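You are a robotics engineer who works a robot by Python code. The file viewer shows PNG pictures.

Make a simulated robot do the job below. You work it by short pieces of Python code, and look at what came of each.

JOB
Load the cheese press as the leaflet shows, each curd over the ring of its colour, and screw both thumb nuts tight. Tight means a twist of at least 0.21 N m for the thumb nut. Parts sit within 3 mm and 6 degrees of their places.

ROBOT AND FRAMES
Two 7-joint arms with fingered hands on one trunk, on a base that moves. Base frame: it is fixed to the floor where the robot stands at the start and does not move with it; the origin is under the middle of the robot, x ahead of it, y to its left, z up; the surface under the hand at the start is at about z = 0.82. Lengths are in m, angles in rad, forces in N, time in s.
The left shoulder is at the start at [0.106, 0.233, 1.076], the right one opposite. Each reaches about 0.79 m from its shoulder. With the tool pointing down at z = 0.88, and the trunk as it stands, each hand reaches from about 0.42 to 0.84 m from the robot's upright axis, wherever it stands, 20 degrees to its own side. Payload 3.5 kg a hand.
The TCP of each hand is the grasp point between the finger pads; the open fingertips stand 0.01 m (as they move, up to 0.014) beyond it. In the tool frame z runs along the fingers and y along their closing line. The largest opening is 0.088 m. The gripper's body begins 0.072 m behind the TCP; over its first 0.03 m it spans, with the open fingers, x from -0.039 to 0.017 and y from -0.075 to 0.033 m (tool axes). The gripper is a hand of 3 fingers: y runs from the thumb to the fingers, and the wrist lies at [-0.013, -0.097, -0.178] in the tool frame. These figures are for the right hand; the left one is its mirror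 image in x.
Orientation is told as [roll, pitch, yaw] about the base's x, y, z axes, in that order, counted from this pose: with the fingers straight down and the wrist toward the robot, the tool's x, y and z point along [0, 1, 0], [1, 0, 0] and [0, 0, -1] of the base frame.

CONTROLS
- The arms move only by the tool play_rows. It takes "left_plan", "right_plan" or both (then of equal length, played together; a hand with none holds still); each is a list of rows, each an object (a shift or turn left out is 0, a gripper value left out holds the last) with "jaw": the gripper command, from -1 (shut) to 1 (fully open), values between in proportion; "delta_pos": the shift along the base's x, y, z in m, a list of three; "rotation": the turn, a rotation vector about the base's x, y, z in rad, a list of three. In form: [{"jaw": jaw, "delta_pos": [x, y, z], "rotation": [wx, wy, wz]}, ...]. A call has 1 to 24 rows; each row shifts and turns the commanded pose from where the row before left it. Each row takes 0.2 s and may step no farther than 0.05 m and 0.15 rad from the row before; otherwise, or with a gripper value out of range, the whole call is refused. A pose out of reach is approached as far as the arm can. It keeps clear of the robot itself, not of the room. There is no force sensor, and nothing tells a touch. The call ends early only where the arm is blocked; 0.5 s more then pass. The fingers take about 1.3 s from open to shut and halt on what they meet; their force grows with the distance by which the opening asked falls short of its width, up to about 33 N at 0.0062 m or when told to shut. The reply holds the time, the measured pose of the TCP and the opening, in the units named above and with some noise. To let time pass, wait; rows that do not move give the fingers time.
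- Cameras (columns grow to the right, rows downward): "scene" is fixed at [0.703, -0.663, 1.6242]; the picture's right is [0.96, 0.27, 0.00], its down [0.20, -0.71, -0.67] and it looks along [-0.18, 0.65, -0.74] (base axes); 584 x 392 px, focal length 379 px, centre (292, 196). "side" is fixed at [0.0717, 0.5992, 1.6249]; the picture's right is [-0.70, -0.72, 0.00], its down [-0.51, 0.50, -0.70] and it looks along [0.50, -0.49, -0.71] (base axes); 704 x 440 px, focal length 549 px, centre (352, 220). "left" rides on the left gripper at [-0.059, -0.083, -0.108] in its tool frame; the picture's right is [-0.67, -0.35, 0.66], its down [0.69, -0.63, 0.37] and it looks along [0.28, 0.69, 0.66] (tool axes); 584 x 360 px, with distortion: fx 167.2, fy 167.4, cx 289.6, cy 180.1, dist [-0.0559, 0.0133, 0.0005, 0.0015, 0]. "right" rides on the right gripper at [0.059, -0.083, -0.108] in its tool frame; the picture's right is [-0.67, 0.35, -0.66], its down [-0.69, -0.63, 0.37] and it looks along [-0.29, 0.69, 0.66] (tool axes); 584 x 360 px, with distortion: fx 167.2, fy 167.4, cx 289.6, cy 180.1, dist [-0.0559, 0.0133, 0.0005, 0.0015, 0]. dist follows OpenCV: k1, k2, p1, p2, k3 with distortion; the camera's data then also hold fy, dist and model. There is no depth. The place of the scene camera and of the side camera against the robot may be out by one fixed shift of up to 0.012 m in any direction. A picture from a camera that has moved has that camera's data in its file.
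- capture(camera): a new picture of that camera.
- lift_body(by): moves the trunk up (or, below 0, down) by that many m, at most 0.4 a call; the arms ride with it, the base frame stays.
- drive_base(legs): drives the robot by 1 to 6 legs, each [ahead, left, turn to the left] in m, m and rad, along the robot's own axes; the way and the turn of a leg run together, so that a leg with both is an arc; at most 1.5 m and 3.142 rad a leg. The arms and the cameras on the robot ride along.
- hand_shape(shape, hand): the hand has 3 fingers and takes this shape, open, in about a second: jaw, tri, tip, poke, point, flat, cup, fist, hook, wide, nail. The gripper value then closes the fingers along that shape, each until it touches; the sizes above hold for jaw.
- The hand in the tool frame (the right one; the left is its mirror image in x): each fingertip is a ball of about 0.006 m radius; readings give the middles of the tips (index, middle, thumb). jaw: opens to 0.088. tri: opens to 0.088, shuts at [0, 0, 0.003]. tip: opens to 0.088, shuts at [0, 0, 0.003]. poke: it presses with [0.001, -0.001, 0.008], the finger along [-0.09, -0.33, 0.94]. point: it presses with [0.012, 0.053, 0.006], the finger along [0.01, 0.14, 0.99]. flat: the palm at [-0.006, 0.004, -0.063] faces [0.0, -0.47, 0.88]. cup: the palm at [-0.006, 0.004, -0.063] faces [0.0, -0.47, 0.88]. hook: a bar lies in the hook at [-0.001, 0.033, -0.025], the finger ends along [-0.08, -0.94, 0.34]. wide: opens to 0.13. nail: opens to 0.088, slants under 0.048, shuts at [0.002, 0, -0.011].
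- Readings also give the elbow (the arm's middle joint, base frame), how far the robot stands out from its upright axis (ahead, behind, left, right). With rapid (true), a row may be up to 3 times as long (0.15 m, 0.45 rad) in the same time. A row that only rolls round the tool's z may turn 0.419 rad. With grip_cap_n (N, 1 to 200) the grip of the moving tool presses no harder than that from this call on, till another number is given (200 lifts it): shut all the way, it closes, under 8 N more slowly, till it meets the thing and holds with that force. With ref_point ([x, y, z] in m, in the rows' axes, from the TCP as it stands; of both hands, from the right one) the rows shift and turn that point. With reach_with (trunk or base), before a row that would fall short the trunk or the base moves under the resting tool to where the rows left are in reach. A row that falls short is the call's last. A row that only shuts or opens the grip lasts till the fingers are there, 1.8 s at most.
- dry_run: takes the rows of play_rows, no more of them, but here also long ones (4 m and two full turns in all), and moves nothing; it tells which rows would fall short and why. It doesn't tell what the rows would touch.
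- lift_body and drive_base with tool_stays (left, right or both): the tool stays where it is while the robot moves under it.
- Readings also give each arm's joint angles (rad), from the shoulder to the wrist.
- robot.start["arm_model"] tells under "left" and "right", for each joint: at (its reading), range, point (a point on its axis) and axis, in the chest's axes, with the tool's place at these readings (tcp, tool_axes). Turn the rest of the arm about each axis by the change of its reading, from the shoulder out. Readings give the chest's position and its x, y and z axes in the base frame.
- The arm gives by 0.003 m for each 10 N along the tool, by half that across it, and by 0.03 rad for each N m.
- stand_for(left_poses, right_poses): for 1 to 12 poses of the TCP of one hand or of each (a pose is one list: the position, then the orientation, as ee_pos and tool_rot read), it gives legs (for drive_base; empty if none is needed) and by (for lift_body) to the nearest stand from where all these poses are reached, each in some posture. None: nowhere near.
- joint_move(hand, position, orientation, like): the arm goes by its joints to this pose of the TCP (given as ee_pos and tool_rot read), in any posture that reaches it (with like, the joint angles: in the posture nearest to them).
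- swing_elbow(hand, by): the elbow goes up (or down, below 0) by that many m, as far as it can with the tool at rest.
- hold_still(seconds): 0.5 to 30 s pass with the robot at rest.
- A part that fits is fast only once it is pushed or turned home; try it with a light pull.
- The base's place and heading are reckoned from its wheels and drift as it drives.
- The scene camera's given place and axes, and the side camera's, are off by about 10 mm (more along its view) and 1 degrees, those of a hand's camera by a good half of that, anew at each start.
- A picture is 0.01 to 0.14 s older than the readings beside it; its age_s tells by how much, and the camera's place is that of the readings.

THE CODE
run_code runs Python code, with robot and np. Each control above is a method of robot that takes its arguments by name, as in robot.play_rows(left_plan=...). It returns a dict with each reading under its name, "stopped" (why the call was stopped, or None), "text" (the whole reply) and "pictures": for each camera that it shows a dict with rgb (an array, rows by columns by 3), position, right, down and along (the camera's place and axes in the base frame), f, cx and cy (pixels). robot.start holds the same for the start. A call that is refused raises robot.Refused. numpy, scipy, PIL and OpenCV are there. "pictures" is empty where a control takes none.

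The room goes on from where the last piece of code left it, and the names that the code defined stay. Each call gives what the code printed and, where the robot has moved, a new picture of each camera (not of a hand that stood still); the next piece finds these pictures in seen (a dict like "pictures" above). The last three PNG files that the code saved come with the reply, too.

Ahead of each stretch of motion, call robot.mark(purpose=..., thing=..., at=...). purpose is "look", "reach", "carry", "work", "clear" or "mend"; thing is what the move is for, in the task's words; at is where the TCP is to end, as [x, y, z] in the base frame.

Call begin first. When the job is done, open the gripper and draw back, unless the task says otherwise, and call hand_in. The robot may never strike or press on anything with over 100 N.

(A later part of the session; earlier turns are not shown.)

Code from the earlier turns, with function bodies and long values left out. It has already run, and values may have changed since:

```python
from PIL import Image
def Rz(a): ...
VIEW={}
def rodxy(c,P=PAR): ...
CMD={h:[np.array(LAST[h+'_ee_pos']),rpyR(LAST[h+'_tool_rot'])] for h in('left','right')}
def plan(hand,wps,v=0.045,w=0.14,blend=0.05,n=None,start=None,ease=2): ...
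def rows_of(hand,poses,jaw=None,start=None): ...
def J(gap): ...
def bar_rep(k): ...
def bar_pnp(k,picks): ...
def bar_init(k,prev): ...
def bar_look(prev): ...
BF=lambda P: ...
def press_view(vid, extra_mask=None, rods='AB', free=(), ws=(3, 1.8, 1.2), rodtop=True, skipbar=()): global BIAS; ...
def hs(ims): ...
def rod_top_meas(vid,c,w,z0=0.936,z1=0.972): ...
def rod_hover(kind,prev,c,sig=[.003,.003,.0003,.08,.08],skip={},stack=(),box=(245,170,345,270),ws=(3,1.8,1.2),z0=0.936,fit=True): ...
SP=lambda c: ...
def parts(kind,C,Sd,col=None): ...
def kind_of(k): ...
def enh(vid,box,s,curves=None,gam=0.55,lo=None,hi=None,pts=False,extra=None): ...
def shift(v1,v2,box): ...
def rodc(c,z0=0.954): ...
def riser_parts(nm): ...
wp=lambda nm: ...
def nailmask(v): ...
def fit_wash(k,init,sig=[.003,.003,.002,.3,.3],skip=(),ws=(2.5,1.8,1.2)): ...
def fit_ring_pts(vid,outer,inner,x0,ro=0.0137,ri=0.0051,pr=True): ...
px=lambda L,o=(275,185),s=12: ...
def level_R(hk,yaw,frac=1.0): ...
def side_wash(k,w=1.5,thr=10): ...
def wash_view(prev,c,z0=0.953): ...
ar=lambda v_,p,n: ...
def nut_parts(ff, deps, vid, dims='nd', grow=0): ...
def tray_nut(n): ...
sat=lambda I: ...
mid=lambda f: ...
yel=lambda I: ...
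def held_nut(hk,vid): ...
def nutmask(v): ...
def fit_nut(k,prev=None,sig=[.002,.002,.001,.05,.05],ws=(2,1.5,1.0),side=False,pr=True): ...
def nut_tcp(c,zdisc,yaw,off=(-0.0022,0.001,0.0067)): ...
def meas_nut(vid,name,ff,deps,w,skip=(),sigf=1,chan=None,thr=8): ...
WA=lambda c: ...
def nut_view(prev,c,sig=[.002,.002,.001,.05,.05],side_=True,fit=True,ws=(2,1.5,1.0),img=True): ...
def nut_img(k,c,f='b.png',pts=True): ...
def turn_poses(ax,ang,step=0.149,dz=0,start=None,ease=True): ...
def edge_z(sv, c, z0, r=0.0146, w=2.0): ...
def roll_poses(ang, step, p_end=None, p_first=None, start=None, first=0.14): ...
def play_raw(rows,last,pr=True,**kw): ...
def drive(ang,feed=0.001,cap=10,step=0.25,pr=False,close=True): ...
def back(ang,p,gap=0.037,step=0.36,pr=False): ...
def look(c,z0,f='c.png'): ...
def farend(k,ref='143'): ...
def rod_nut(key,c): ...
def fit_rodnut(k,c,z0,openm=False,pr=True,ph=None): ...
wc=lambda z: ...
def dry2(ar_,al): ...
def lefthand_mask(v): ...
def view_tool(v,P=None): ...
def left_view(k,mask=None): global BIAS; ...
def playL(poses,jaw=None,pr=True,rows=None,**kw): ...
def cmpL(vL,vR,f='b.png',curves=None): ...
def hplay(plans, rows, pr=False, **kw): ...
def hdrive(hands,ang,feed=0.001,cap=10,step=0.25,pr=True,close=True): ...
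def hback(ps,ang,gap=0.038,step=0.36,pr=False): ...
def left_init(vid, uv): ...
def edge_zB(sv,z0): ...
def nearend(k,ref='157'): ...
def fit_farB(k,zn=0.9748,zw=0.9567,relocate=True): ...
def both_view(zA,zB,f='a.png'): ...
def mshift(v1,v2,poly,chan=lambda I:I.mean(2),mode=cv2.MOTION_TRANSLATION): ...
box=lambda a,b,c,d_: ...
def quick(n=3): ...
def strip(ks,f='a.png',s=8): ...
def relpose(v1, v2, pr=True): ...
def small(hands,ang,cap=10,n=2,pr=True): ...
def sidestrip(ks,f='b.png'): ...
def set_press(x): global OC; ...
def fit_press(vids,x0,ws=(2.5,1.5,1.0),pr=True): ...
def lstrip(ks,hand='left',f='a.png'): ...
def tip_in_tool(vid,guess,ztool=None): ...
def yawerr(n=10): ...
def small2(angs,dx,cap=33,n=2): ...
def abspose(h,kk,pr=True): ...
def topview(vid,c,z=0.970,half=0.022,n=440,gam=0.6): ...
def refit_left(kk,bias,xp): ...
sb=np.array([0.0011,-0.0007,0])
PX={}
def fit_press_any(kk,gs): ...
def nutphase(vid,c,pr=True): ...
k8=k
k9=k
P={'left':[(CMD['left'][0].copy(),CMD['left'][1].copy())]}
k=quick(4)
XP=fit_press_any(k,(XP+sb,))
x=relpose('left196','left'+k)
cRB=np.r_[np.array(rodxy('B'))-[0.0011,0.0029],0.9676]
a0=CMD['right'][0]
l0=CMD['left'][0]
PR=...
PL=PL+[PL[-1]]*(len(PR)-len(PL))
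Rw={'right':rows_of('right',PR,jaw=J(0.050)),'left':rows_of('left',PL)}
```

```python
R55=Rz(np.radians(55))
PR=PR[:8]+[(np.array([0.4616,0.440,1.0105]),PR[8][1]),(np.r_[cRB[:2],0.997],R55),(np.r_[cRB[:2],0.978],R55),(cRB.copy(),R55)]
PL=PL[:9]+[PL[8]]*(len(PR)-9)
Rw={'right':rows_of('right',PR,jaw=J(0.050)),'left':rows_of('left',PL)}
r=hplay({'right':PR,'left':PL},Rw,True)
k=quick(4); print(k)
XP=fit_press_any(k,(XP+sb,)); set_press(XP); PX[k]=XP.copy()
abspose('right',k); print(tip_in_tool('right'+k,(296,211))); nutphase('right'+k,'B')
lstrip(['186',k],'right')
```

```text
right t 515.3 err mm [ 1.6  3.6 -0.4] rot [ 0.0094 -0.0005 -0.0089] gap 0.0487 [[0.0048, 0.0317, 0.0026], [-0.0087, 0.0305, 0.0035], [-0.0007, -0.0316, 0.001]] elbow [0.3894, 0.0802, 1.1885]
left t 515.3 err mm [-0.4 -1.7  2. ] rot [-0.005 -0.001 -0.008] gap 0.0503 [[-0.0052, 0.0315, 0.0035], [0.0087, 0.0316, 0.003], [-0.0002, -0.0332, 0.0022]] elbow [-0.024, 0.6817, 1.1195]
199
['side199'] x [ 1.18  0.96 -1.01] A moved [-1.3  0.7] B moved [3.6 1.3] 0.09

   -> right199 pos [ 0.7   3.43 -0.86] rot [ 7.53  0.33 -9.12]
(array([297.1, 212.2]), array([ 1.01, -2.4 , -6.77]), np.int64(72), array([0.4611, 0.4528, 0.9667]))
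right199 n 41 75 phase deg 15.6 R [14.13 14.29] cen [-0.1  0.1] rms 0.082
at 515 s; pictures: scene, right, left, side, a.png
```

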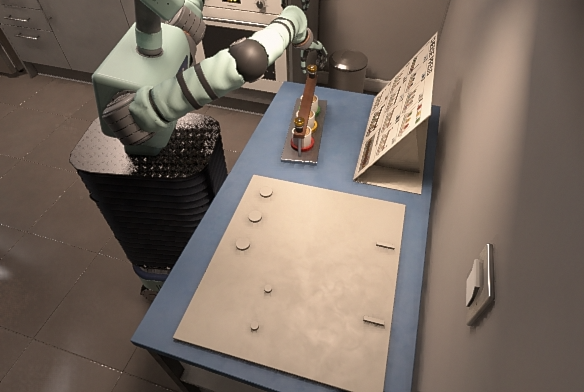

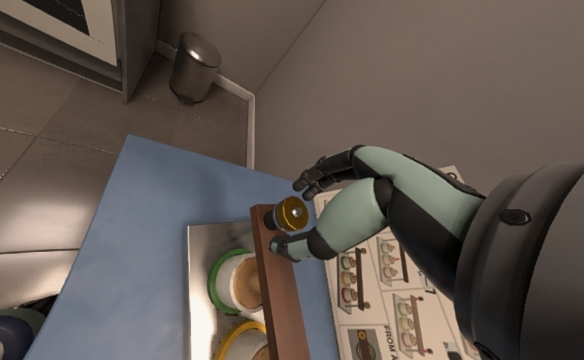

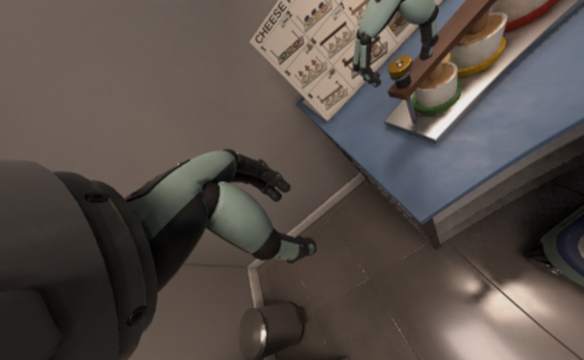

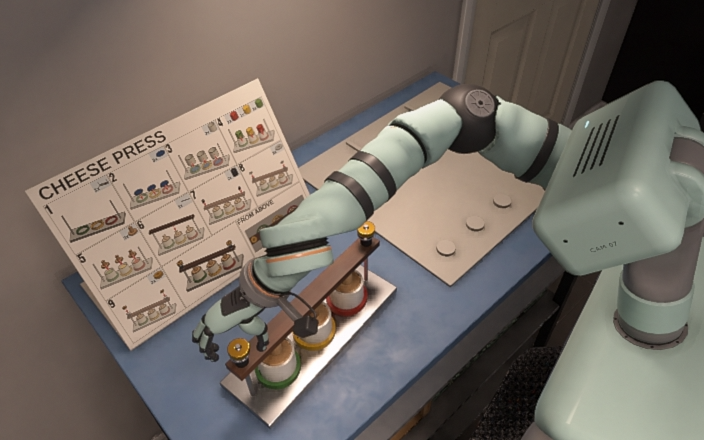

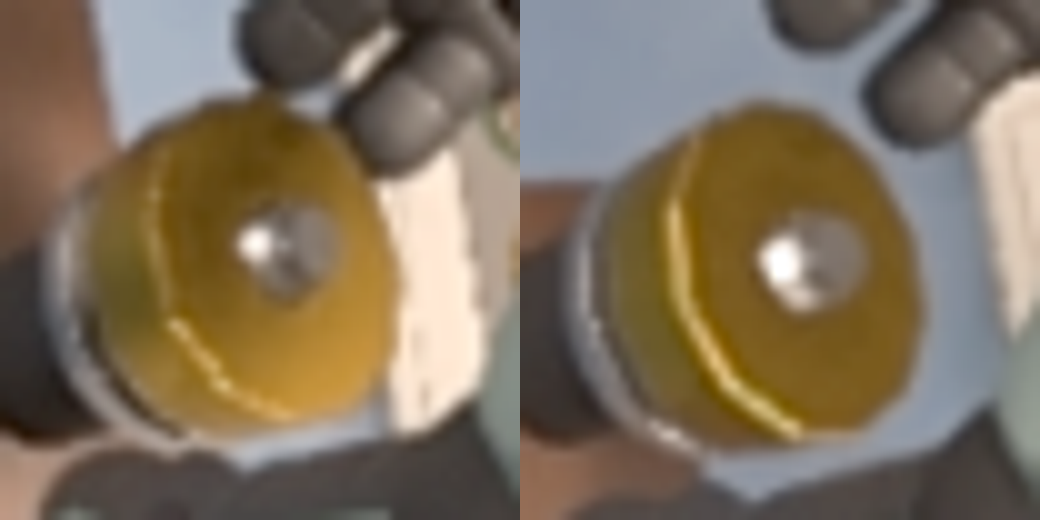

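```python
k10=k
c0,Rc=CMD['right']; c1=c0+[-0.0005,-0.0013,0.0009]
robot.mark(purpose='work',thing='far thumb nut',at=[float(x) for x in c1])
tx=Rz(np.radians(45))@np.array([0,1.,0])
PR=[(c1,Rc),(c1,Rc)]+[(c1+tx*s_,Rz(-np.radians(a))@Rc) for a,s_ in ((3,0),(7,0),(11,0.0003),(14,0.0006))]
Rw=rows_of('right',PR); Rw[1]={'jaw':-1.0}
r=hplay({'right':PR},{'right':Rw},True,grip_cap_n=33)
k=quick(4); print(k)
XP=fit_press_any(k,(XP+sb,)); set_press(XP); PX[k]=XP.copy()
relpose('left'+k10,'left'+k); abspose('right',k)
print(tip_in_tool('right'+k,(297,212))); nutphase('right'+k,'B')
lstrip([k10,k],'right')
```

```text
right t 518.2 err mm [1.3 2.9 0.5] rot [ 0.005   0.0003 -0.0096] gap 0.0177 [[0.0077, 0.0157, 0.0028], [-0.0094, 0.013, 0.0018], [-0.0033, -0.0163, 0.0023]] elbow [0.3787, 0.0929, 1.2015]
200
['side200'] x [ 1.1   0.9  -1.07] A moved [-1.5  0.6] B moved [3.7 1.2] 0.1

left199 left200 131 shift mm [-0.13 -0.49  0.  ] turn mrad [ 0.28  0.39 -0.42] res 0.035
   -> right200 pos [ 0.92  2.04 -0.87] rot [  7.42   0.25 -11.03]
(array([296.7, 209.7]), array([ 1.79, -0.02, -5.86]), np.int64(70), array([0.4604, 0.4506, 0.9676]))
right200 n 30 48 phase deg 16.1 R [14.29 14.35] cen [0.3 0.1] rms 0.123
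at 518 s; pictures: scene, right, side, a.png
```

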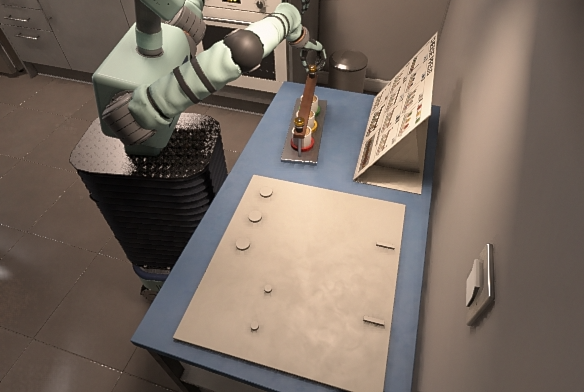

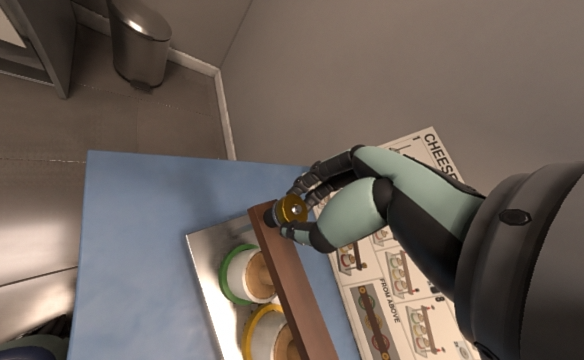

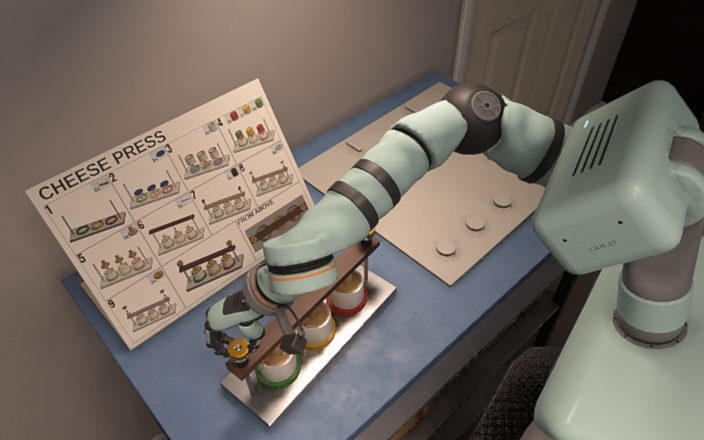

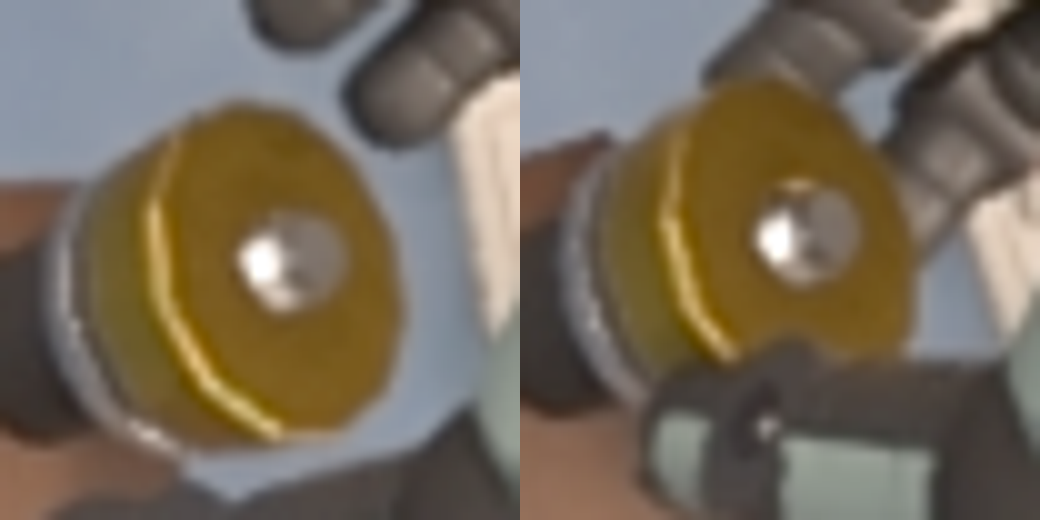

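```python
k11=k
robot.mark(purpose='clear',thing='far thumb nut',at=[float(x) for x in CMD['right'][0]])
P={'right':[(CMD['right'][0].copy(),CMD['right'][1].copy())]}
r=hplay(P,{'right':[{'jaw':J(0.044)}]},True)
k=quick(4); print(k)
relpose('right'+k11,'right'+k); relpose('left'+k11,'left'+k)
XP=fit_press_any(k,(XP+sb,)); set_press(XP); PX[k]=XP.copy()
abspose('right',k)
print(tip_in_tool('right'+k,(297,211))); nutphase('right'+k,'B')
lstrip([k10,k11,k],'right')
for kk in ('186','187','188','189','190','191','192','194','195','196','197','198','199','200',k):
    rr=VIEW['right'+kk]['reading']; print(kk,[ (key,rr[key]) for key in rr if 'joint' in key])
```

```text
right t 519.6 err mm [-0.7  4.4 -0.4] rot [ 0.0064  0.0002 -0.0056] gap 0.0438 [[0.0051, 0.0277, 0.0024], [-0.0095, 0.0288, 0.0033], [0.0001, -0.0291, 0.0014]] elbow [0.3775, 0.0905, 1.2024]
201
right200 right201 107 shift mm [-1.02  1.08  1.19] turn mrad [-0.88 -0.49  0.56] res 0.076
left200 left201 120 shift mm [-0.82  0.01 -0.49] turn mrad [-0.13 -1.1   1.29] res 0.123
['side201'] x [ 1.13  0.85 -1.04] A moved [-1.4  0.5] B moved [3.7 1.2] 0.09

   -> right201 pos [-0.08  3.14  0.11] rot [ 6.02  0.1  -8.36]
(array([296.9, 211. ]), array([ 0.46, -0.04, -4.89]), np.int64(66), array([0.4594, 0.4516, 0.9686]))
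right201 n 46 70 phase deg 15.6 R [14.2  14.26] cen [0.1 0.2] rms 0.101
186 [('left_joint angles', [2.161, 1.585, -1.812, 2.056, 2.152, -0.871, 0.188]), ('right_joint angles', [2.155, 1.197, -1.656, 2.122, -1.887, 0.93, -2.648]), ("left joints allow a turn about the tool's z of", [1.047, -2.443]), ("right joints allow a turn about the tool's z of", [5.934, -0.175])]
187 [('left_joint angles', [2.196, 1.58, -1.855, 2.063, 2.15, -0.852, 0.188]), ('right_joint angles', [2.154, 1.197, -1.658, 2.121, -1.887, 0.929, -2.646]), ("left joints allow a turn about the tool's z of", [1.047, -2.443]), ("right joints allow a turn about the tool's z of", [5.934, -0.175])]
188 [('left_joint angles', [2.142, 1.567, -1.805, 2.011, 2.302, -0.892, -0.042]), ('right_joint angles', [2.178, 1.176, -1.669, 2.147, -2.009, 1.0, -2.449]), ("left joints allow a turn about the tool's z of", [0.873, -2.618]), ("right joints allow a turn about the tool's z of", [5.76, -0.349])]
189 [('left_joint angles', [2.1, 1.555, -1.763, 1.969, 2.41, -0.939, -0.197]), ('right_joint angles', [2.196, 1.157, -1.676, 2.162, -2.08, 1.068, -2.32]), ("left joints allow a turn about the tool's z of", [0.873, -2.618]), ("right joints allow a turn about the tool's z of", [5.76, -0.349])]
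190 [('left_joint angles', [2.051, 1.532, -1.714, 1.915, 2.539, -1.023, -0.375]), ('right_joint angles', [2.196, 1.157, -1.676, 2.164, -2.08, 1.068, -2.321]), ("left joints allow a turn about the tool's z of", [0.698, -2.793])]
191 [('left_joint angles', [2.049, 1.532, -1.712, 1.913, 2.541, -1.023, -0.38]), ('right_joint angles', [2.196, 1.157, -1.676, 2.162, -2.079, 1.068, -2.323]), ("left joints allow a turn about the tool's z of", [0.698, -2.793])]
192 [('left_joint angles', [2.433, 1.412, -2.054, 2.203, 1.623, -1.218, 1.77]), ('right_joint angles', [2.199, 1.155, -1.676, 2.164, -2.084, 1.075, -2.313]), ("left joints allow a turn about the tool's z of", [1.92, -1.571]), ("right joints allow a turn about the tool's z of", [5.76, -0.349])]
194 [('left_joint angles', [2.409, 1.484, -2.028, 2.234, 1.613, -1.154, 1.593]), ('right_joint angles', [2.199, 1.155, -1.676, 2.164, -2.086, 1.075, -2.313]), ("left joints allow a turn about the tool's z of", [1.92, -1.745])]
195 [('left_joint angles', [2.407, 1.482, -2.026, 2.234, 1.614, -1.15, 1.59]), ('right_joint angles', [2.199, 1.155, -1.676, 2.164, -2.084, 1.073, -2.313]), ("left joints allow a turn about the tool's z of", [1.92, -1.745])]
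196 [('left_joint angles', [2.372, 1.531, -2.007, 2.206, 1.651, -1.009, 1.253]), ('right_joint angles', [2.196, 1.154, -1.677, 2.164, -2.087, 1.073, -2.311]), ("left joints allow a turn about the tool's z of", [1.571, -1.92])]
197 [('left_joint angles', [2.335, 1.557, -1.981, 2.18, 1.721, -0.925, 1.018]), ('right_joint angles', [2.196, 1.154, -1.677, 2.162, -2.086, 1.073, -2.311]), ("left joints allow a turn about the tool's z of", [1.571, -2.094])]
198 [('left_joint angles', [2.335, 1.555, -1.983, 2.176, 1.723, -0.927, 1.016]), ('right_joint angles', [2.196, 1.154, -1.677, 2.162, -2.087, 1.072, -2.311]), ("left joints allow a turn about the tool's z of", [1.571, -2.094])]
199 [('left_joint angles', [2.506, 2.211, -1.831, 1.99, 2.229, -1.56, 0.565]), ('right_joint angles', [2.258, 0.274, -1.578, 1.292, -1.85, 1.044, -2.567]), ("left joints allow a turn about the tool's z of", [0.873, -1.571]), ("right joints allow a turn about the tool's z of", [0.349, -0.175])]
200 [('left_joint angles', [2.506, 2.215, -1.829, 1.99, 2.231, -1.564, 0.565]), ('right_joint angles', [2.332, 0.232, -1.637, 1.293, -1.925, 1.148, -2.292]), ("right joints allow a turn about the tool's z of", [0.0, -0.524])]
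201 [('left_joint angles', [2.506, 2.213, -1.831, 1.99, 2.231, -1.562, 0.565]), ('right_joint angles', [2.332, 0.232, -1.635, 1.292, -1.922, 1.148, -2.299]), ("right joints allow a turn about the tool's z of", [0.0, -0.524])]
at 520 s; pictures: scene, right, side, a.png
```

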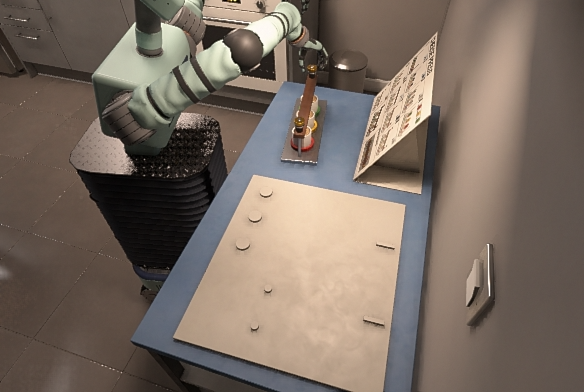

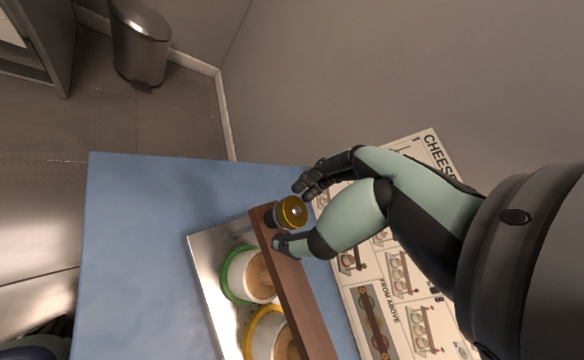

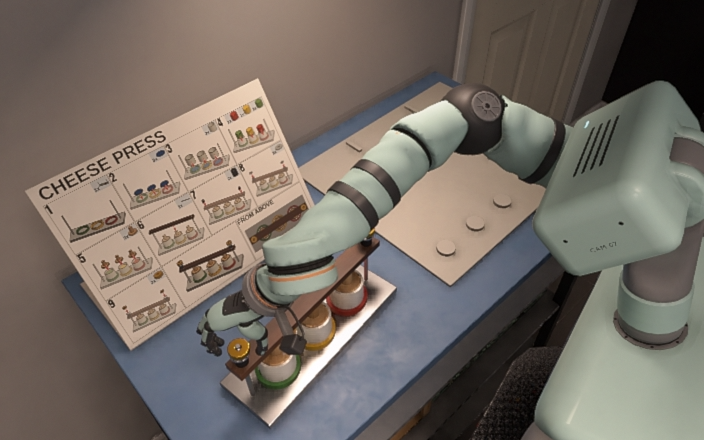

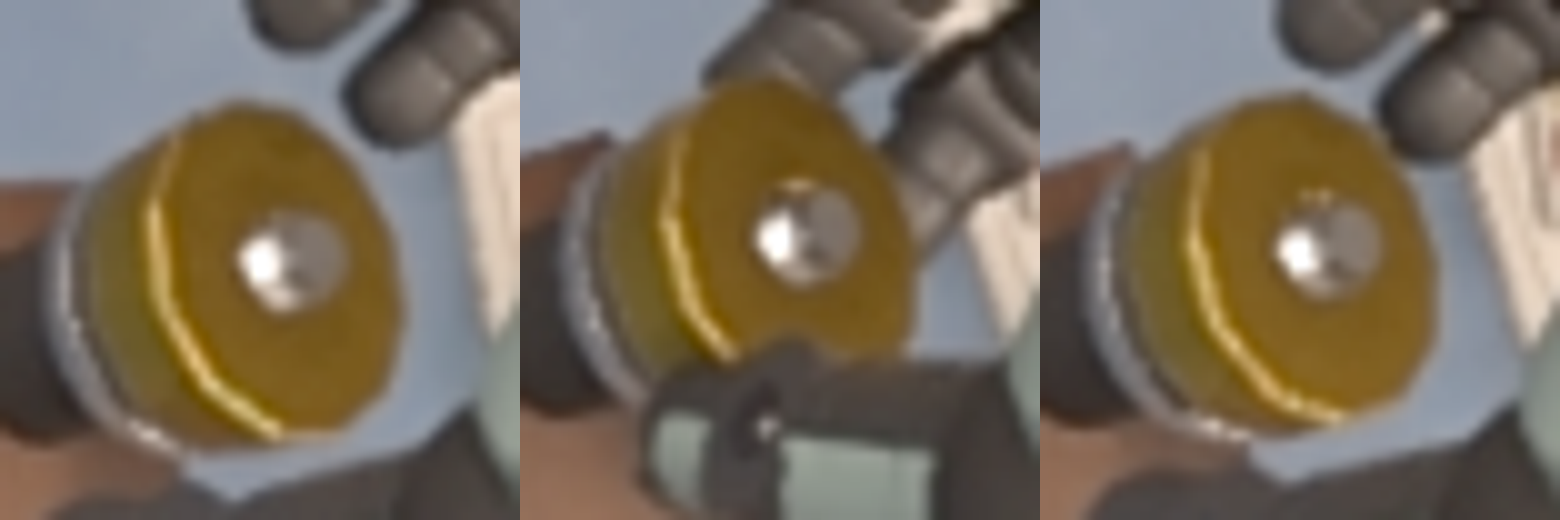

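```python
k12=k
c0,Rc=CMD['right']; c1=c0+[-0.0002,0.0002,-0.0006]; Rs=Rz(np.radians(52))
robot.mark(purpose='work',thing='far thumb nut',at=[float(x) for x in c1])
PR=[(c1,Rz(np.radians(46.5))),(c1,Rs),(c1,Rs)]+[(c1,Rz(np.radians(52-a))) for a in (3,7,11)]
Rw=rows_of('right',PR); Rw[2]={'jaw':-1.0}
print(robot.dry_run(right_plan=rows_of('right',PR+[(c1,Rz(np.radians(a))) for a in (33,26,20)]))['text'][:200])
r=hplay({'right':PR},{'right':Rw},True,grip_cap_n=18)
k=quick(4); print(k)
XP=fit_press_any(k,(XP+sb,)); set_press(XP); PX[k]=XP.copy()
relpose('right'+k12,'right'+k); relpose('left'+k12,'left'+k); abspose('right',k)
print(tip_in_tool('right'+k,(297,211))); nutphase('right'+k,'B')
lstrip([k11,k12,k],'right')
```

```text
every row is in reach
right fingertips at the last pose, as now bent (base frame): [[0.484, 0.466, 0.965], [0.489, 0.454, 0.965], [0.432, 0.443, 0.966]]
right t 522.8 err mm [-1.   4.5 -0.3] rot [ 0.0093  0.0014 -0.0056] gap 0.0208 [[0.0059, 0.0176, 0.0033], [-0.0099, 0.0158, 0.0031], [-0.0024, -0.0165, 0.0022]] elbow [0.3775, 0.0905, 1.2024]
202
['side202'] x [ 1.13  0.85 -1.03] A moved [-1.4  0.5] B moved [3.6 1.2] 0.1

right201 right202 80 shift mm [-0.36  0.4  -0.47] turn mrad [ 2.84 -0.18  1.77] res 0.046
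left201 left202 135 shift mm [ 0.37  0.26 -0.03] turn mrad [-0.45  0.25 -0.22] res 0.088
   -> right202 pos [-0.44  3.18  0.16] rot [ 9.98 -1.03 -6.18]
(array([297.7, 211.1]), array([ 0.06, -0.02, -5.44]), np.int64(68), array([0.4588, 0.4519, 0.9681]))
right202 n 29 55 phase deg 14.0 R [14.48 14.21] cen [0.2 0.2] rms 0.126
at 523 s; pictures: scene, right, side, a.png
```

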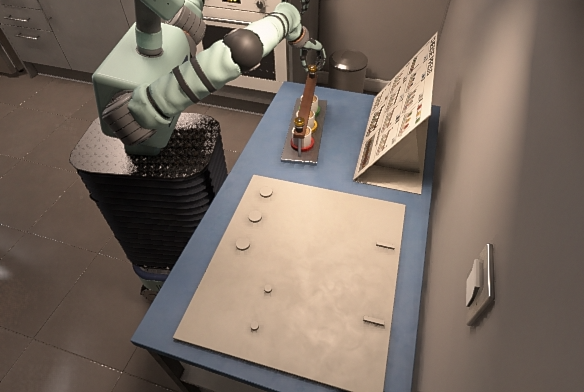

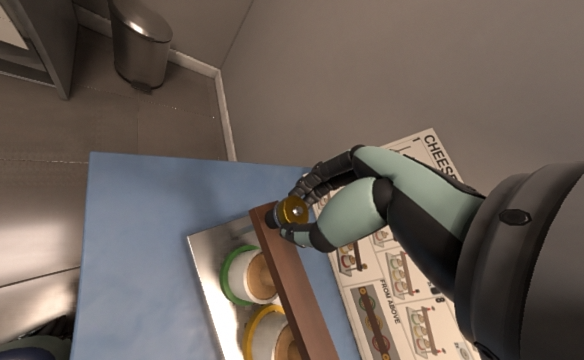

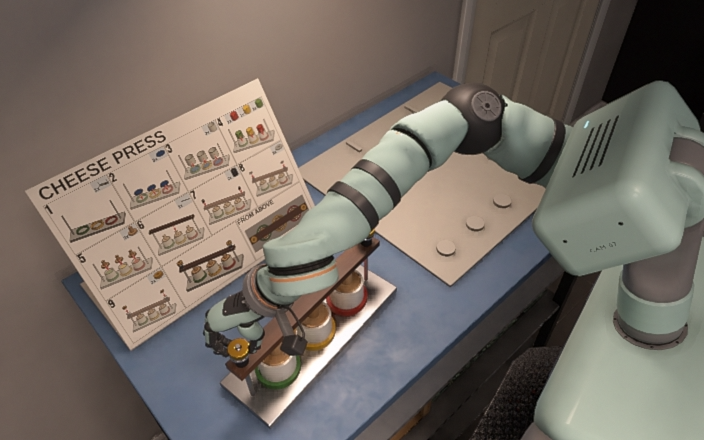

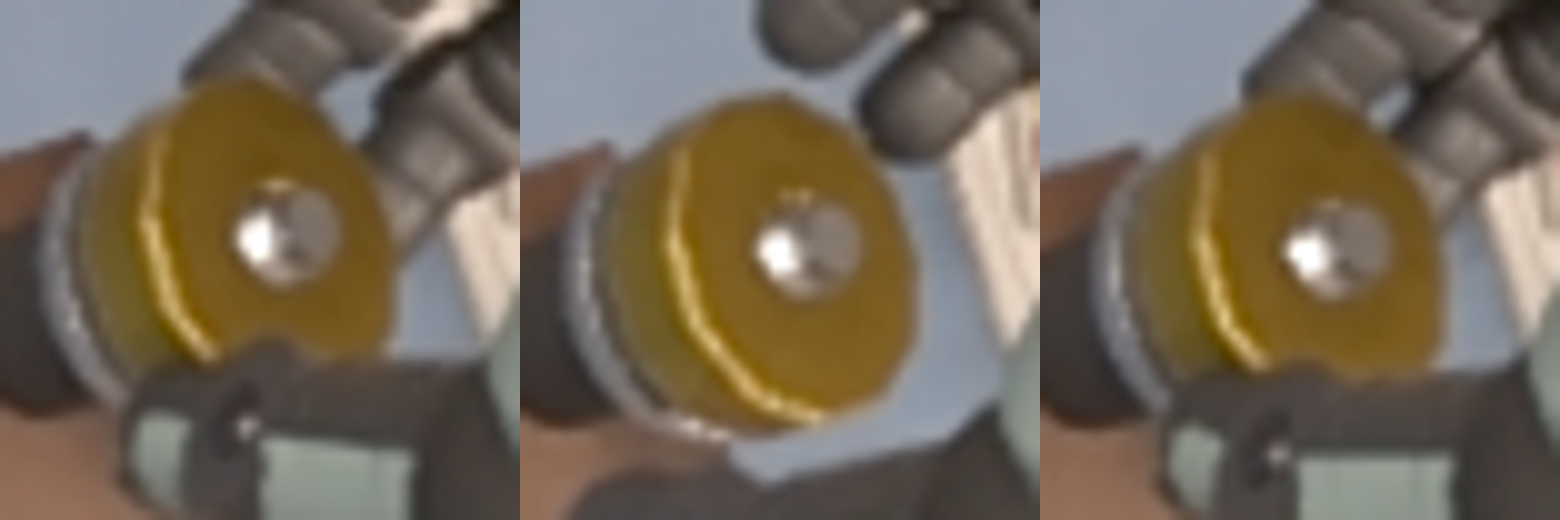

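```python
k13=k
c0,Rc=CMD['right']
PR=[(c0,Rc),(c0,Rz(np.radians(20)))]
Rw=rows_of('right',PR); Rw[0]={'jaw':-1.0}; print(Rw)
r=hplay({'right':PR},{'right':Rw},True,grip_cap_n=25)
k=quick(3); print(k)
XP=fit_press_any(k,(XP+sb,XP+sb+[0.002,0,-0.015],XP+sb+[-0.002,0,0.015])); set_press(XP); PX[k]=XP.copy()
relpose('left'+k13,'left'+k); abspose('right',k)
print(tip_in_tool('right'+k,(297,211))); nutphase('right'+k,'B')
lstrip([k12,k13,k],'right')
Image.fromarray(np.hstack([topview('right'+kk,'B',n=360) for kk in (k12,k13,k)])).save('b.png')
```

```text
[{'jaw': -1.0}, {'delta_pos': [0.0, 0.0, 0.0], 'rotation': [0.0, 0.0, -0.3665191429188091]}]
right t 524.1 err mm [0.  4.2 0.8] rot [0.0066 0.0024 0.0009] gap 0.018 [[0.0058, 0.0156, 0.0035], [-0.0093, 0.0153, 0.0037], [-0.0062, -0.0151, 0.0014]] elbow [0.3803, 0.1128, 1.1622]
203
['side203'] x [ 1.    0.89 -1.04] A moved [-1.5  0.6] B moved [3.5 1.2] 0.14

left202 left203 130 shift mm [-0.29  1.09 -0.21] turn mrad [-0.61 -0.74 -0.73] res 0.07
   -> right203 pos [-0.55  4.36  0.02] rot [8.38 1.43 1.94]
(array([298. , 211.1]), array([-0.14,  0.13, -5.58]), np.int64(59), array([0.4587, 0.4531, 0.9679]))
right203 n 28 34 phase deg 13.8 R [13.57 14.87] cen [-0.6  0.3] rms 0.124
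at 524 s; pictures: scene, right, side, a.png, b.png
```

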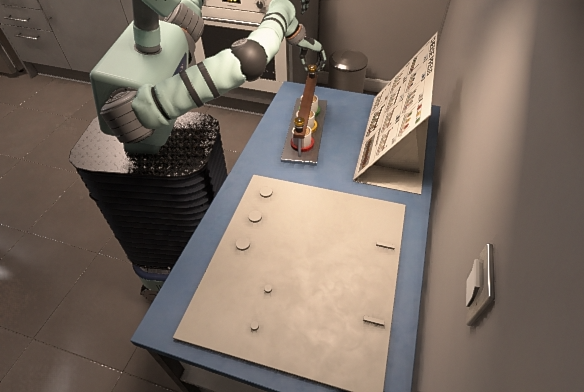

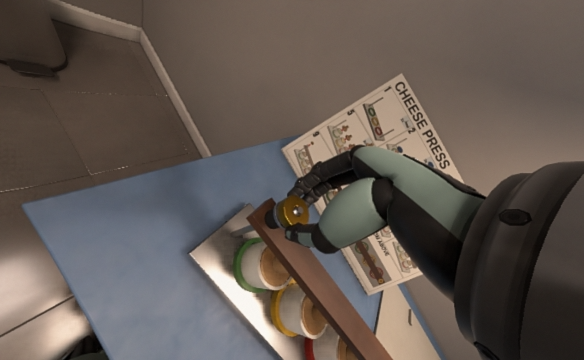

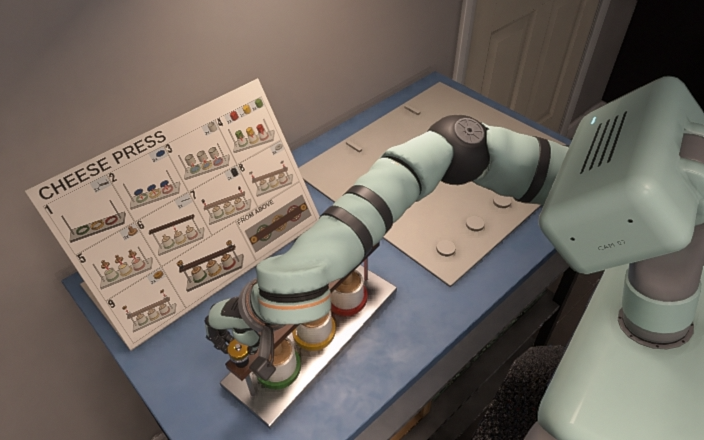

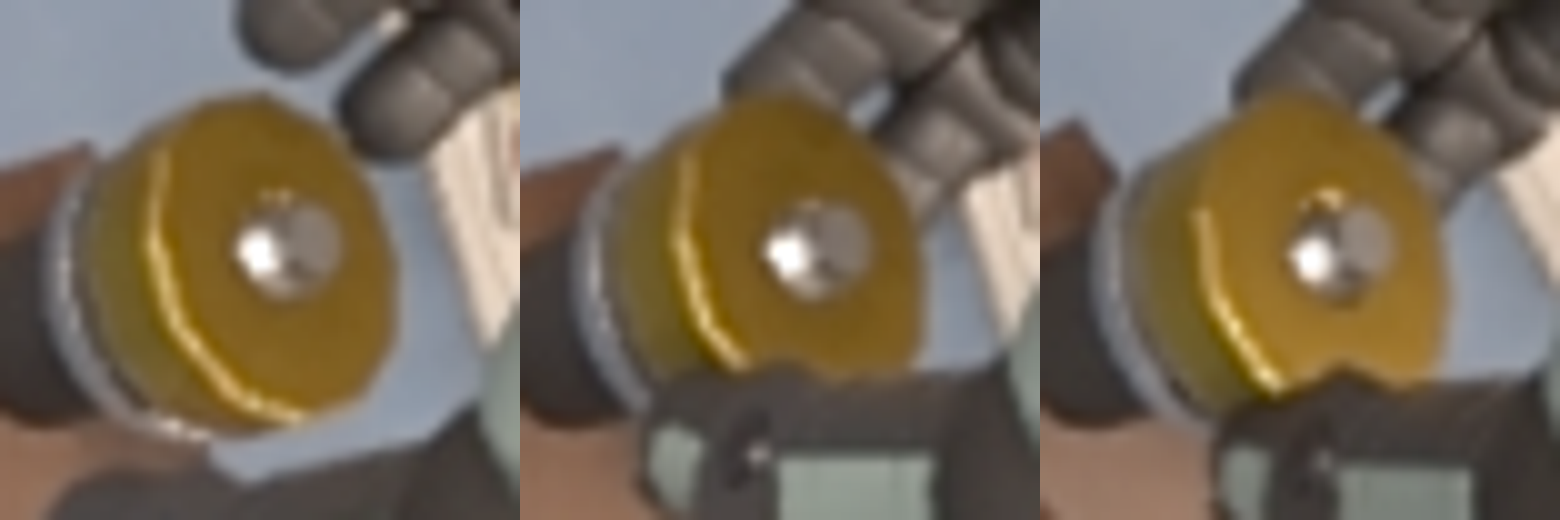

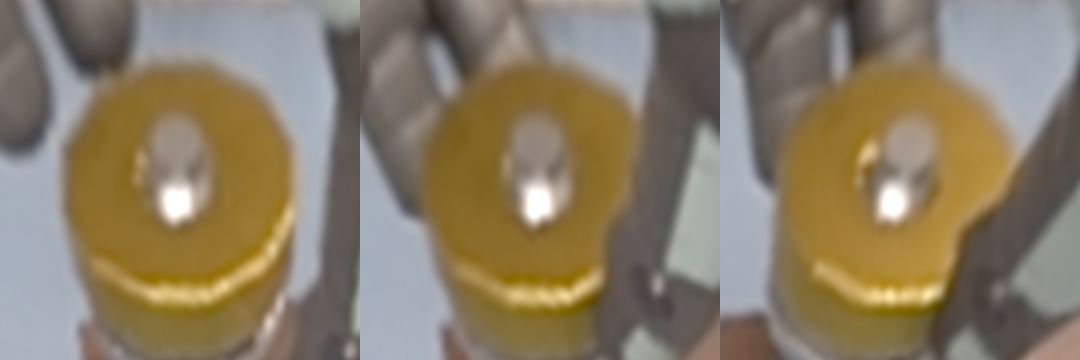

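```python
k14=k
robot.mark(purpose='clear',thing='far thumb nut',at=[float(x) for x in CMD['right'][0]])
P={'right':[(CMD['right'][0].copy(),CMD['right'][1].copy())]}
r=hplay(P,{'right':[{'jaw':J(0.048)}]},True)
k=quick(4); print(k)
relpose('right'+k14,'right'+k); relpose('left'+k14,'left'+k)
XP=fit_press_any(k,(XP+sb,)); set_press(XP); PX[k]=XP.copy()
abspose('right',k)
print(tip_in_tool('right'+k,(297,211))); nutphase('right'+k,'B')
for kk in (k14,k):
    rr=VIEW['right'+kk]['reading']; print(kk,rr['right_joint angles'])
Image.fromarray(np.hstack([topview('right'+kk,'B',n=360) for kk in (k12,k14,k)])).save('b.png')
```

```text
right t 525.6 err mm [0.5 4.3 1.4] rot [ 0.0073  0.0005 -0.0051] gap 0.0474 [[0.0052, 0.0299, 0.0029], [-0.0089, 0.0301, 0.0031], [-0.0001, -0.0312, 0.0021]] elbow [0.3739, 0.1143, 1.1662]
204
right203 right204 78 shift mm [-0.45 -0.41  0.6 ] turn mrad [-1.46  0.75 -6.97] res 0.054
left203 left204 146 shift mm [ 0.43 -1.19  0.42] turn mrad [0.72 0.9  0.18] res 0.032
['side204'] x [ 0.99  0.84 -0.97] A moved [-1.4  0.6] B moved [3.4 1.1] 0.13

   -> right204 pos [-1.21  3.62  0.72] rot [ 7.95  1.43 -4.38]
(array([297.7, 210.2]), array([ 0.01,  1.21, -4.87]), np.int64(59), array([0.458 , 0.4523, 0.9686]))
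right204 n 42 55 phase deg 15.9 R [14.14 14.35] cen [ 0.4 -0.1] rms 0.111
203 [2.197, 0.119, -1.429, 1.192, -2.34, 1.611, -2.173]
204 [2.201, 0.115, -1.431, 1.189, -2.337, 1.616, -2.171]
at 526 s; pictures: scene, right, side, b.png
```

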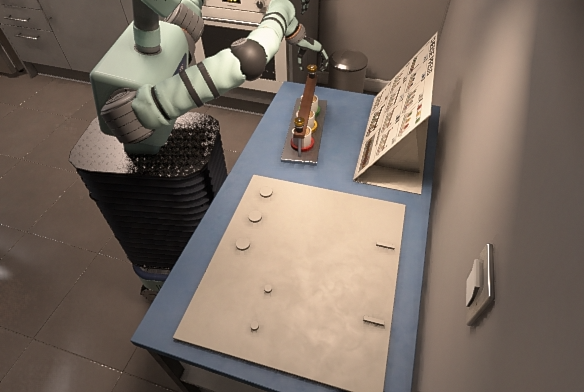

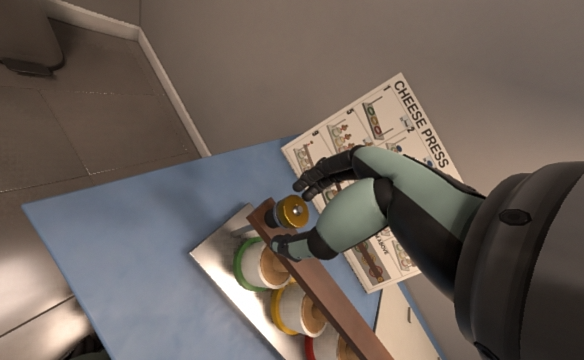

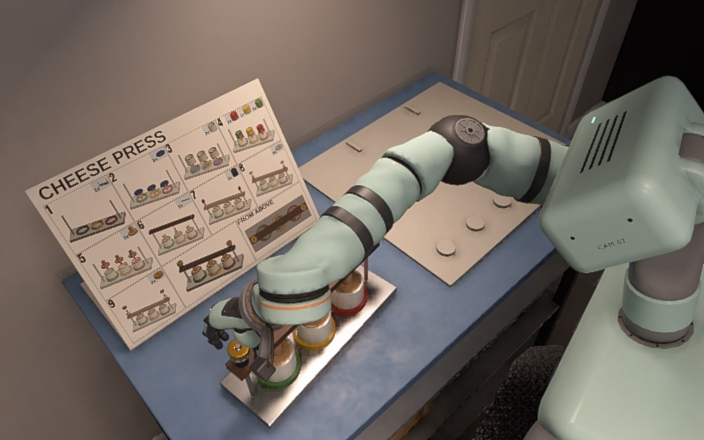

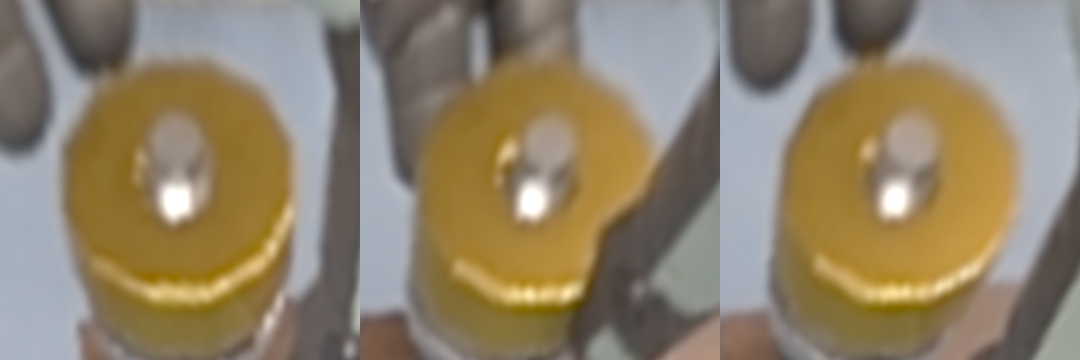

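```python
cRA=np.r_[np.array(rodxy('A'))-[0.0008,0.0031],0.9676]; print(cRA)
robot.mark(purpose='reach',thing='near thumb nut',at=[float(x) for x in cRA])
b0=CMD['right'][0]; R52=Rz(np.radians(52))
PR=plan('right',[(b0+[0,0,0.045],np.radians(23)),(cRA+[0,0,0.045],np.radians(52)),(cRA,np.radians(52))],v=0.04,blend=0.018)
i=[j for j,(p,_) in enumerate(PR) if p[2]>1.0][-1]
PR=PR[:i]+[(np.r_[cRA[0]-0.001,cRA[1]+0.009,1.0105],PR[i][1]),(np.r_[cRA[:2],0.997],R52),(np.r_[cRA[:2],0.978],R52),(cRA.copy(),R52)]
for p,R in PR: print(p.round(4),round(np.degrees(np.arctan2(R[1,0],R[0,0])),1))
Rw=rows_of('right',PR,jaw=J(0.048))
print(max(np.linalg.norm(w['delta_pos']) for w in Rw),max(np.linalg.norm(w['rotation']) for w in Rw))
r=hplay({'right':PR},{'right':Rw},True)
k=quick(4); print(k)
XP=fit_press_any(k,(XP+sb,)); set_press(XP); PX[k]=XP.copy()
abspose('right',k); print(tip_in_tool('right'+k,(296,211))); nutphase('right'+k,'A')
lstrip(['201',k],'right')
```

```text
[0.4927 0.1705 0.9676]
[0.4593 0.4487 0.9811] 20.9
[0.4596 0.4455 1.0069] 22.9
[0.4642 0.4079 1.0129] 27.2
[0.4689 0.3686 1.0128] 31.4
[0.4736 0.3292 1.0128] 35.5
[0.4784 0.2899 1.0127] 39.6
[0.4831 0.2506 1.0127] 43.7
[0.4878 0.2112 1.0126] 47.8
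[0.4917 0.1795 1.0105] 51.7
[0.4927 0.1705 0.997 ] 52.0
[0.4927 0.1705 0.978 ] 52.0
[0.4927 0.1705 0.9676] 52.0
0.03962780091191159 0.07529178418419016
right t 528.4 err mm [-2.   4.3  1.1] rot [ 0.0026  0.0017 -0.0066] gap 0.0477 [[0.0052, 0.0299, 0.0029], [-0.0101, 0.0297, 0.0035], [-0.0001, -0.0312, 0.0021]] elbow [0.4086, -0.1989, 1.1434]
205
['side205'] x [ 1.21  0.94 -1.02] A moved [-1.3  0.6] B moved [3.7 1.3] 0.08

   -> right205 pos [-0.73  2.66  2.03] rot [ 4.08  0.23 -6.76]
(array([295.5, 210.9]), array([ 1.11, -0.21, -3.87]), np.int64(57), array([0.492 , 0.1731, 0.9696]))
right205 n 42 56 phase deg 24.8 R [14.62 14.21] cen [0.7 0.5] rms 0.137
at 528 s; pictures: scene, right, side, a.png
```

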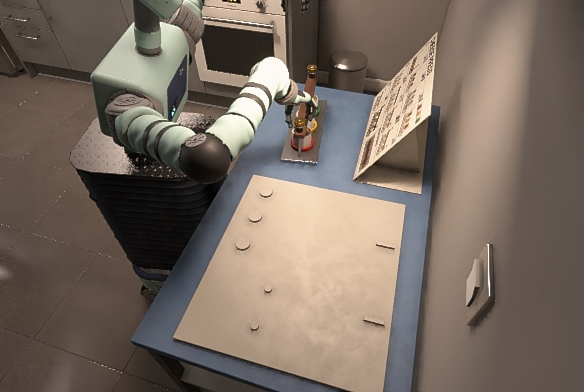

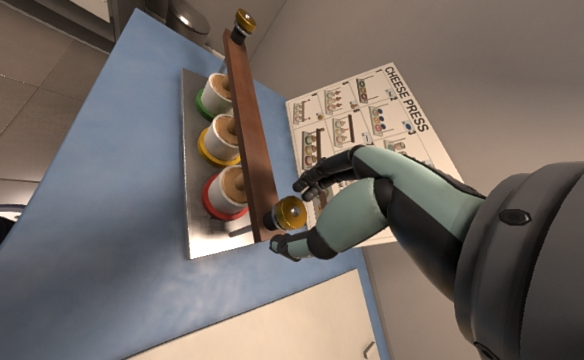

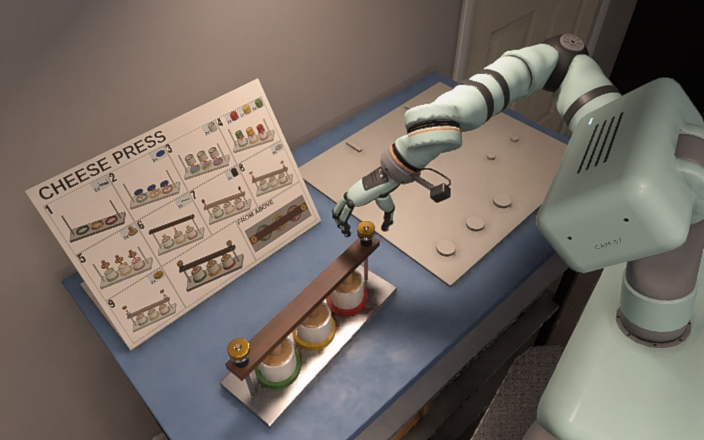

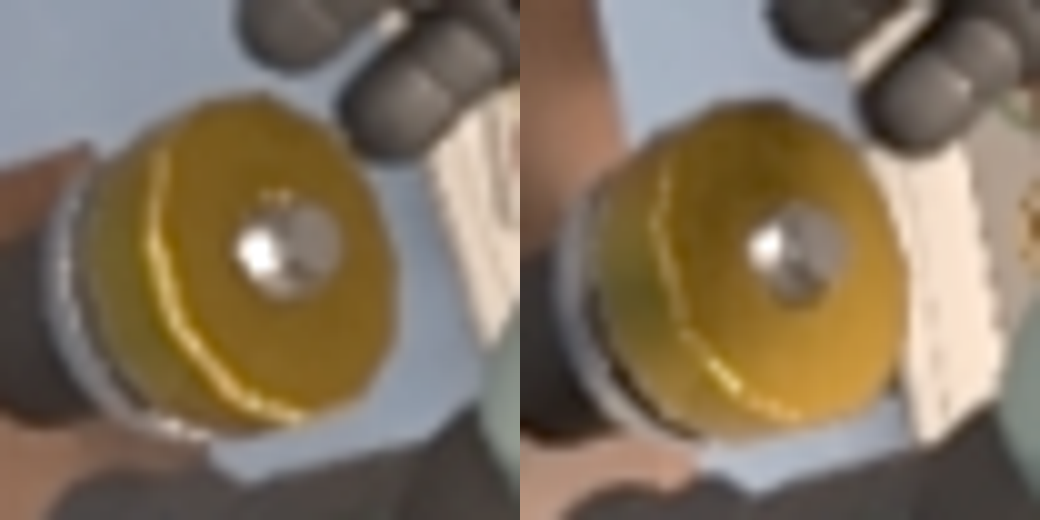

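```python
k15=k
c0,Rc=CMD['right']; c1=c0+[-0.0005,0.0004,-0.0015]
robot.mark(purpose='work',thing='near thumb nut',at=[float(x) for x in c1])
PR=[(c1,Rc),(c1,Rc),(c1,Rz(np.radians(45))),(c1,Rz(np.radians(24)))]
Rw=rows_of('right',PR); Rw[1]={'jaw':-1.0}
r=hplay({'right':PR},{'right':Rw},True,grip_cap_n=25)
k=quick(3); print(k)
XP=fit_press_any(k,(XP+sb,XP+sb+[0.002,0,0.015],XP+sb+[-0.002,0,-0.015],XP+sb+[0.004,0,0.03],XP+sb+[-0.004,0,-0.03])); set_press(XP); PX[k]=XP.copy()
relpose('left'+k15,'left'+k); abspose('right',k)
print(tip_in_tool('right'+k,(297,211))); nutphase('right'+k,'A')
lstrip([k15,k],'right')
```

```text
right t 530.5 err mm [-0.   3.9  0.6] rot [ 0.0112 -0.0005 -0.0049] gap 0.018 [[0.0071, 0.0128, 0.0028], [-0.0088, 0.0158, 0.0032], [-0.0094, -0.0172, 0.0015]] elbow [0.4145, -0.1653, 1.165]
206
['side206'] x [ 1.2   0.95 -1.02] A moved [-1.3  0.6] B moved [3.7 1.3] 0.08

left205 left206 161 shift mm [-0.64  1.81 -0.83] turn mrad [-1.54 -0.57  0.69] res 0.044
   -> right206 pos [-0.72  5.08  0.76] rot [ 8.6  -2.68 -3.48]
(array([298.7, 212.4]), array([-0.63, -1.3 , -6.65]), np.int64(50), array([0.4915, 0.1759, 0.9669]))
right206 n 30 12 phase deg 28.6 R [13.49 14.09] cen [-0.6  1.2] rms 0.127
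at 530 s; pictures: scene, right, side, a.png
```

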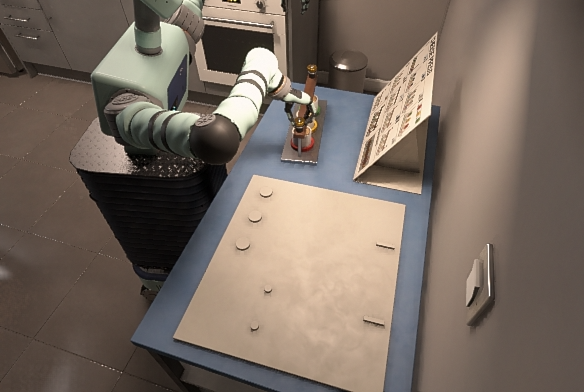

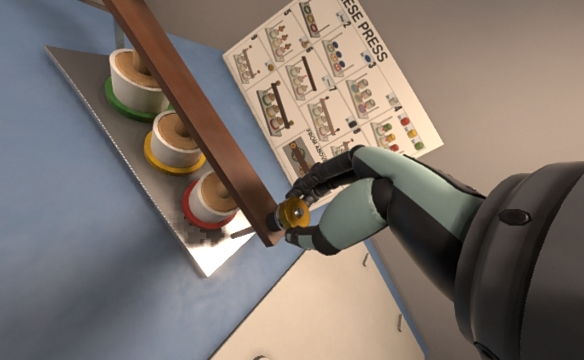

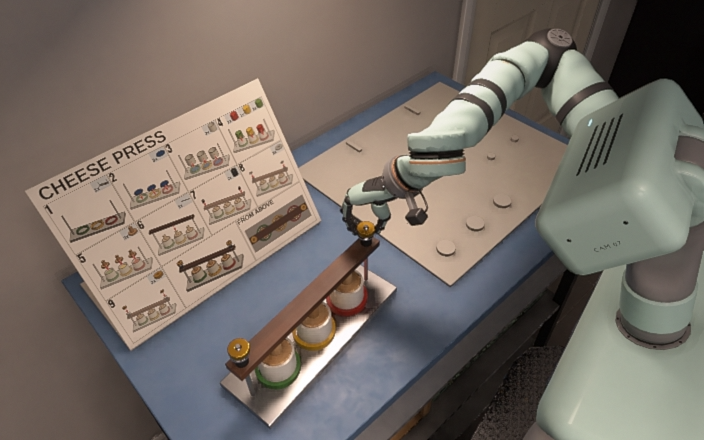

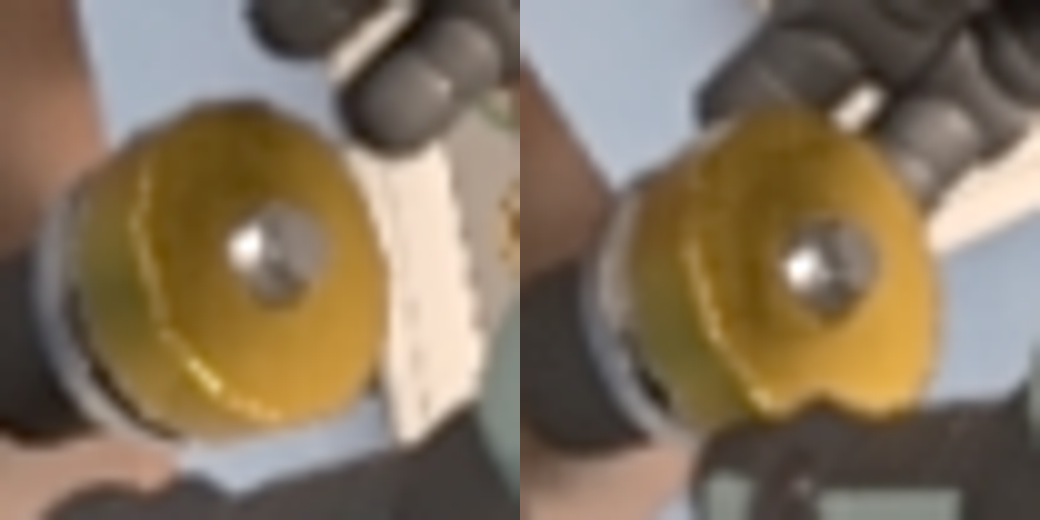

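```python
k16=k
robot.mark(purpose='clear',thing='near thumb nut',at=[float(x) for x in CMD['right'][0]])
P={'right':[(CMD['right'][0].copy(),CMD['right'][1].copy())]}
r=hplay(P,{'right':[{'jaw':J(0.052)}]},True)
k=quick(4); print(k)
relpose('right'+k16,'right'+k); relpose('left'+k16,'left'+k)
XP=fit_press_any(k,(XP+sb,)); set_press(XP); PX[k]=XP.copy()
abspose('right',k)
print(tip_in_tool('right'+k,(297,211))); nutphase('right'+k,'A')
for kk in (k16,k):
    rr=VIEW['right'+kk]['reading']; print(kk,rr['right_joint angles'])
Image.fromarray(np.hstack([topview('right'+kk,'A',n=360) for kk in (k15,k16,k)])).save('b.png')
```

```text
right t 531.9 err mm [1.  3.2 1.8] rot [ 0.0071 -0.0012 -0.0039] gap 0.0519 [[0.0052, 0.0327, 0.0038], [-0.0093, 0.0305, 0.0033], [-0.0002, -0.0337, 0.0032]] elbow [0.4186, -0.1652, 1.1632]
207
right206 right207 153 shift mm [ 0.52 -1.64  0.68] turn mrad [-2.22 -0.28 -2.02] res 0.018
left206 left207 152 shift mm [ 0.36 -1.6   0.64] turn mrad [ 1.24  0.07 -0.48] res 0.054
['side207'] x [ 1.19  0.97 -1.02] A moved [-1.3  0.7] B moved [3.7 1.3] 0.08

   -> right207 pos [-0.16  3.39  1.46] rot [ 6.08 -3.75 -5.32]
(array([296.9, 210.9]), array([ 1.13, -0.85, -5.94]), np.int64(55), array([0.4921, 0.1742, 0.9676]))
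right207 n 31 24 phase deg 26.8 R [14.67 13.9 ] cen [0.7 0.3] rms 0.117
206 [1.948, 1.068, -1.344, 2.182, -2.398, 1.581, -2.201]
207 [1.951, 1.066, -1.344, 2.178, -2.398, 1.587, -2.204]
at 532 s; pictures: scene, right, side, b.png
```

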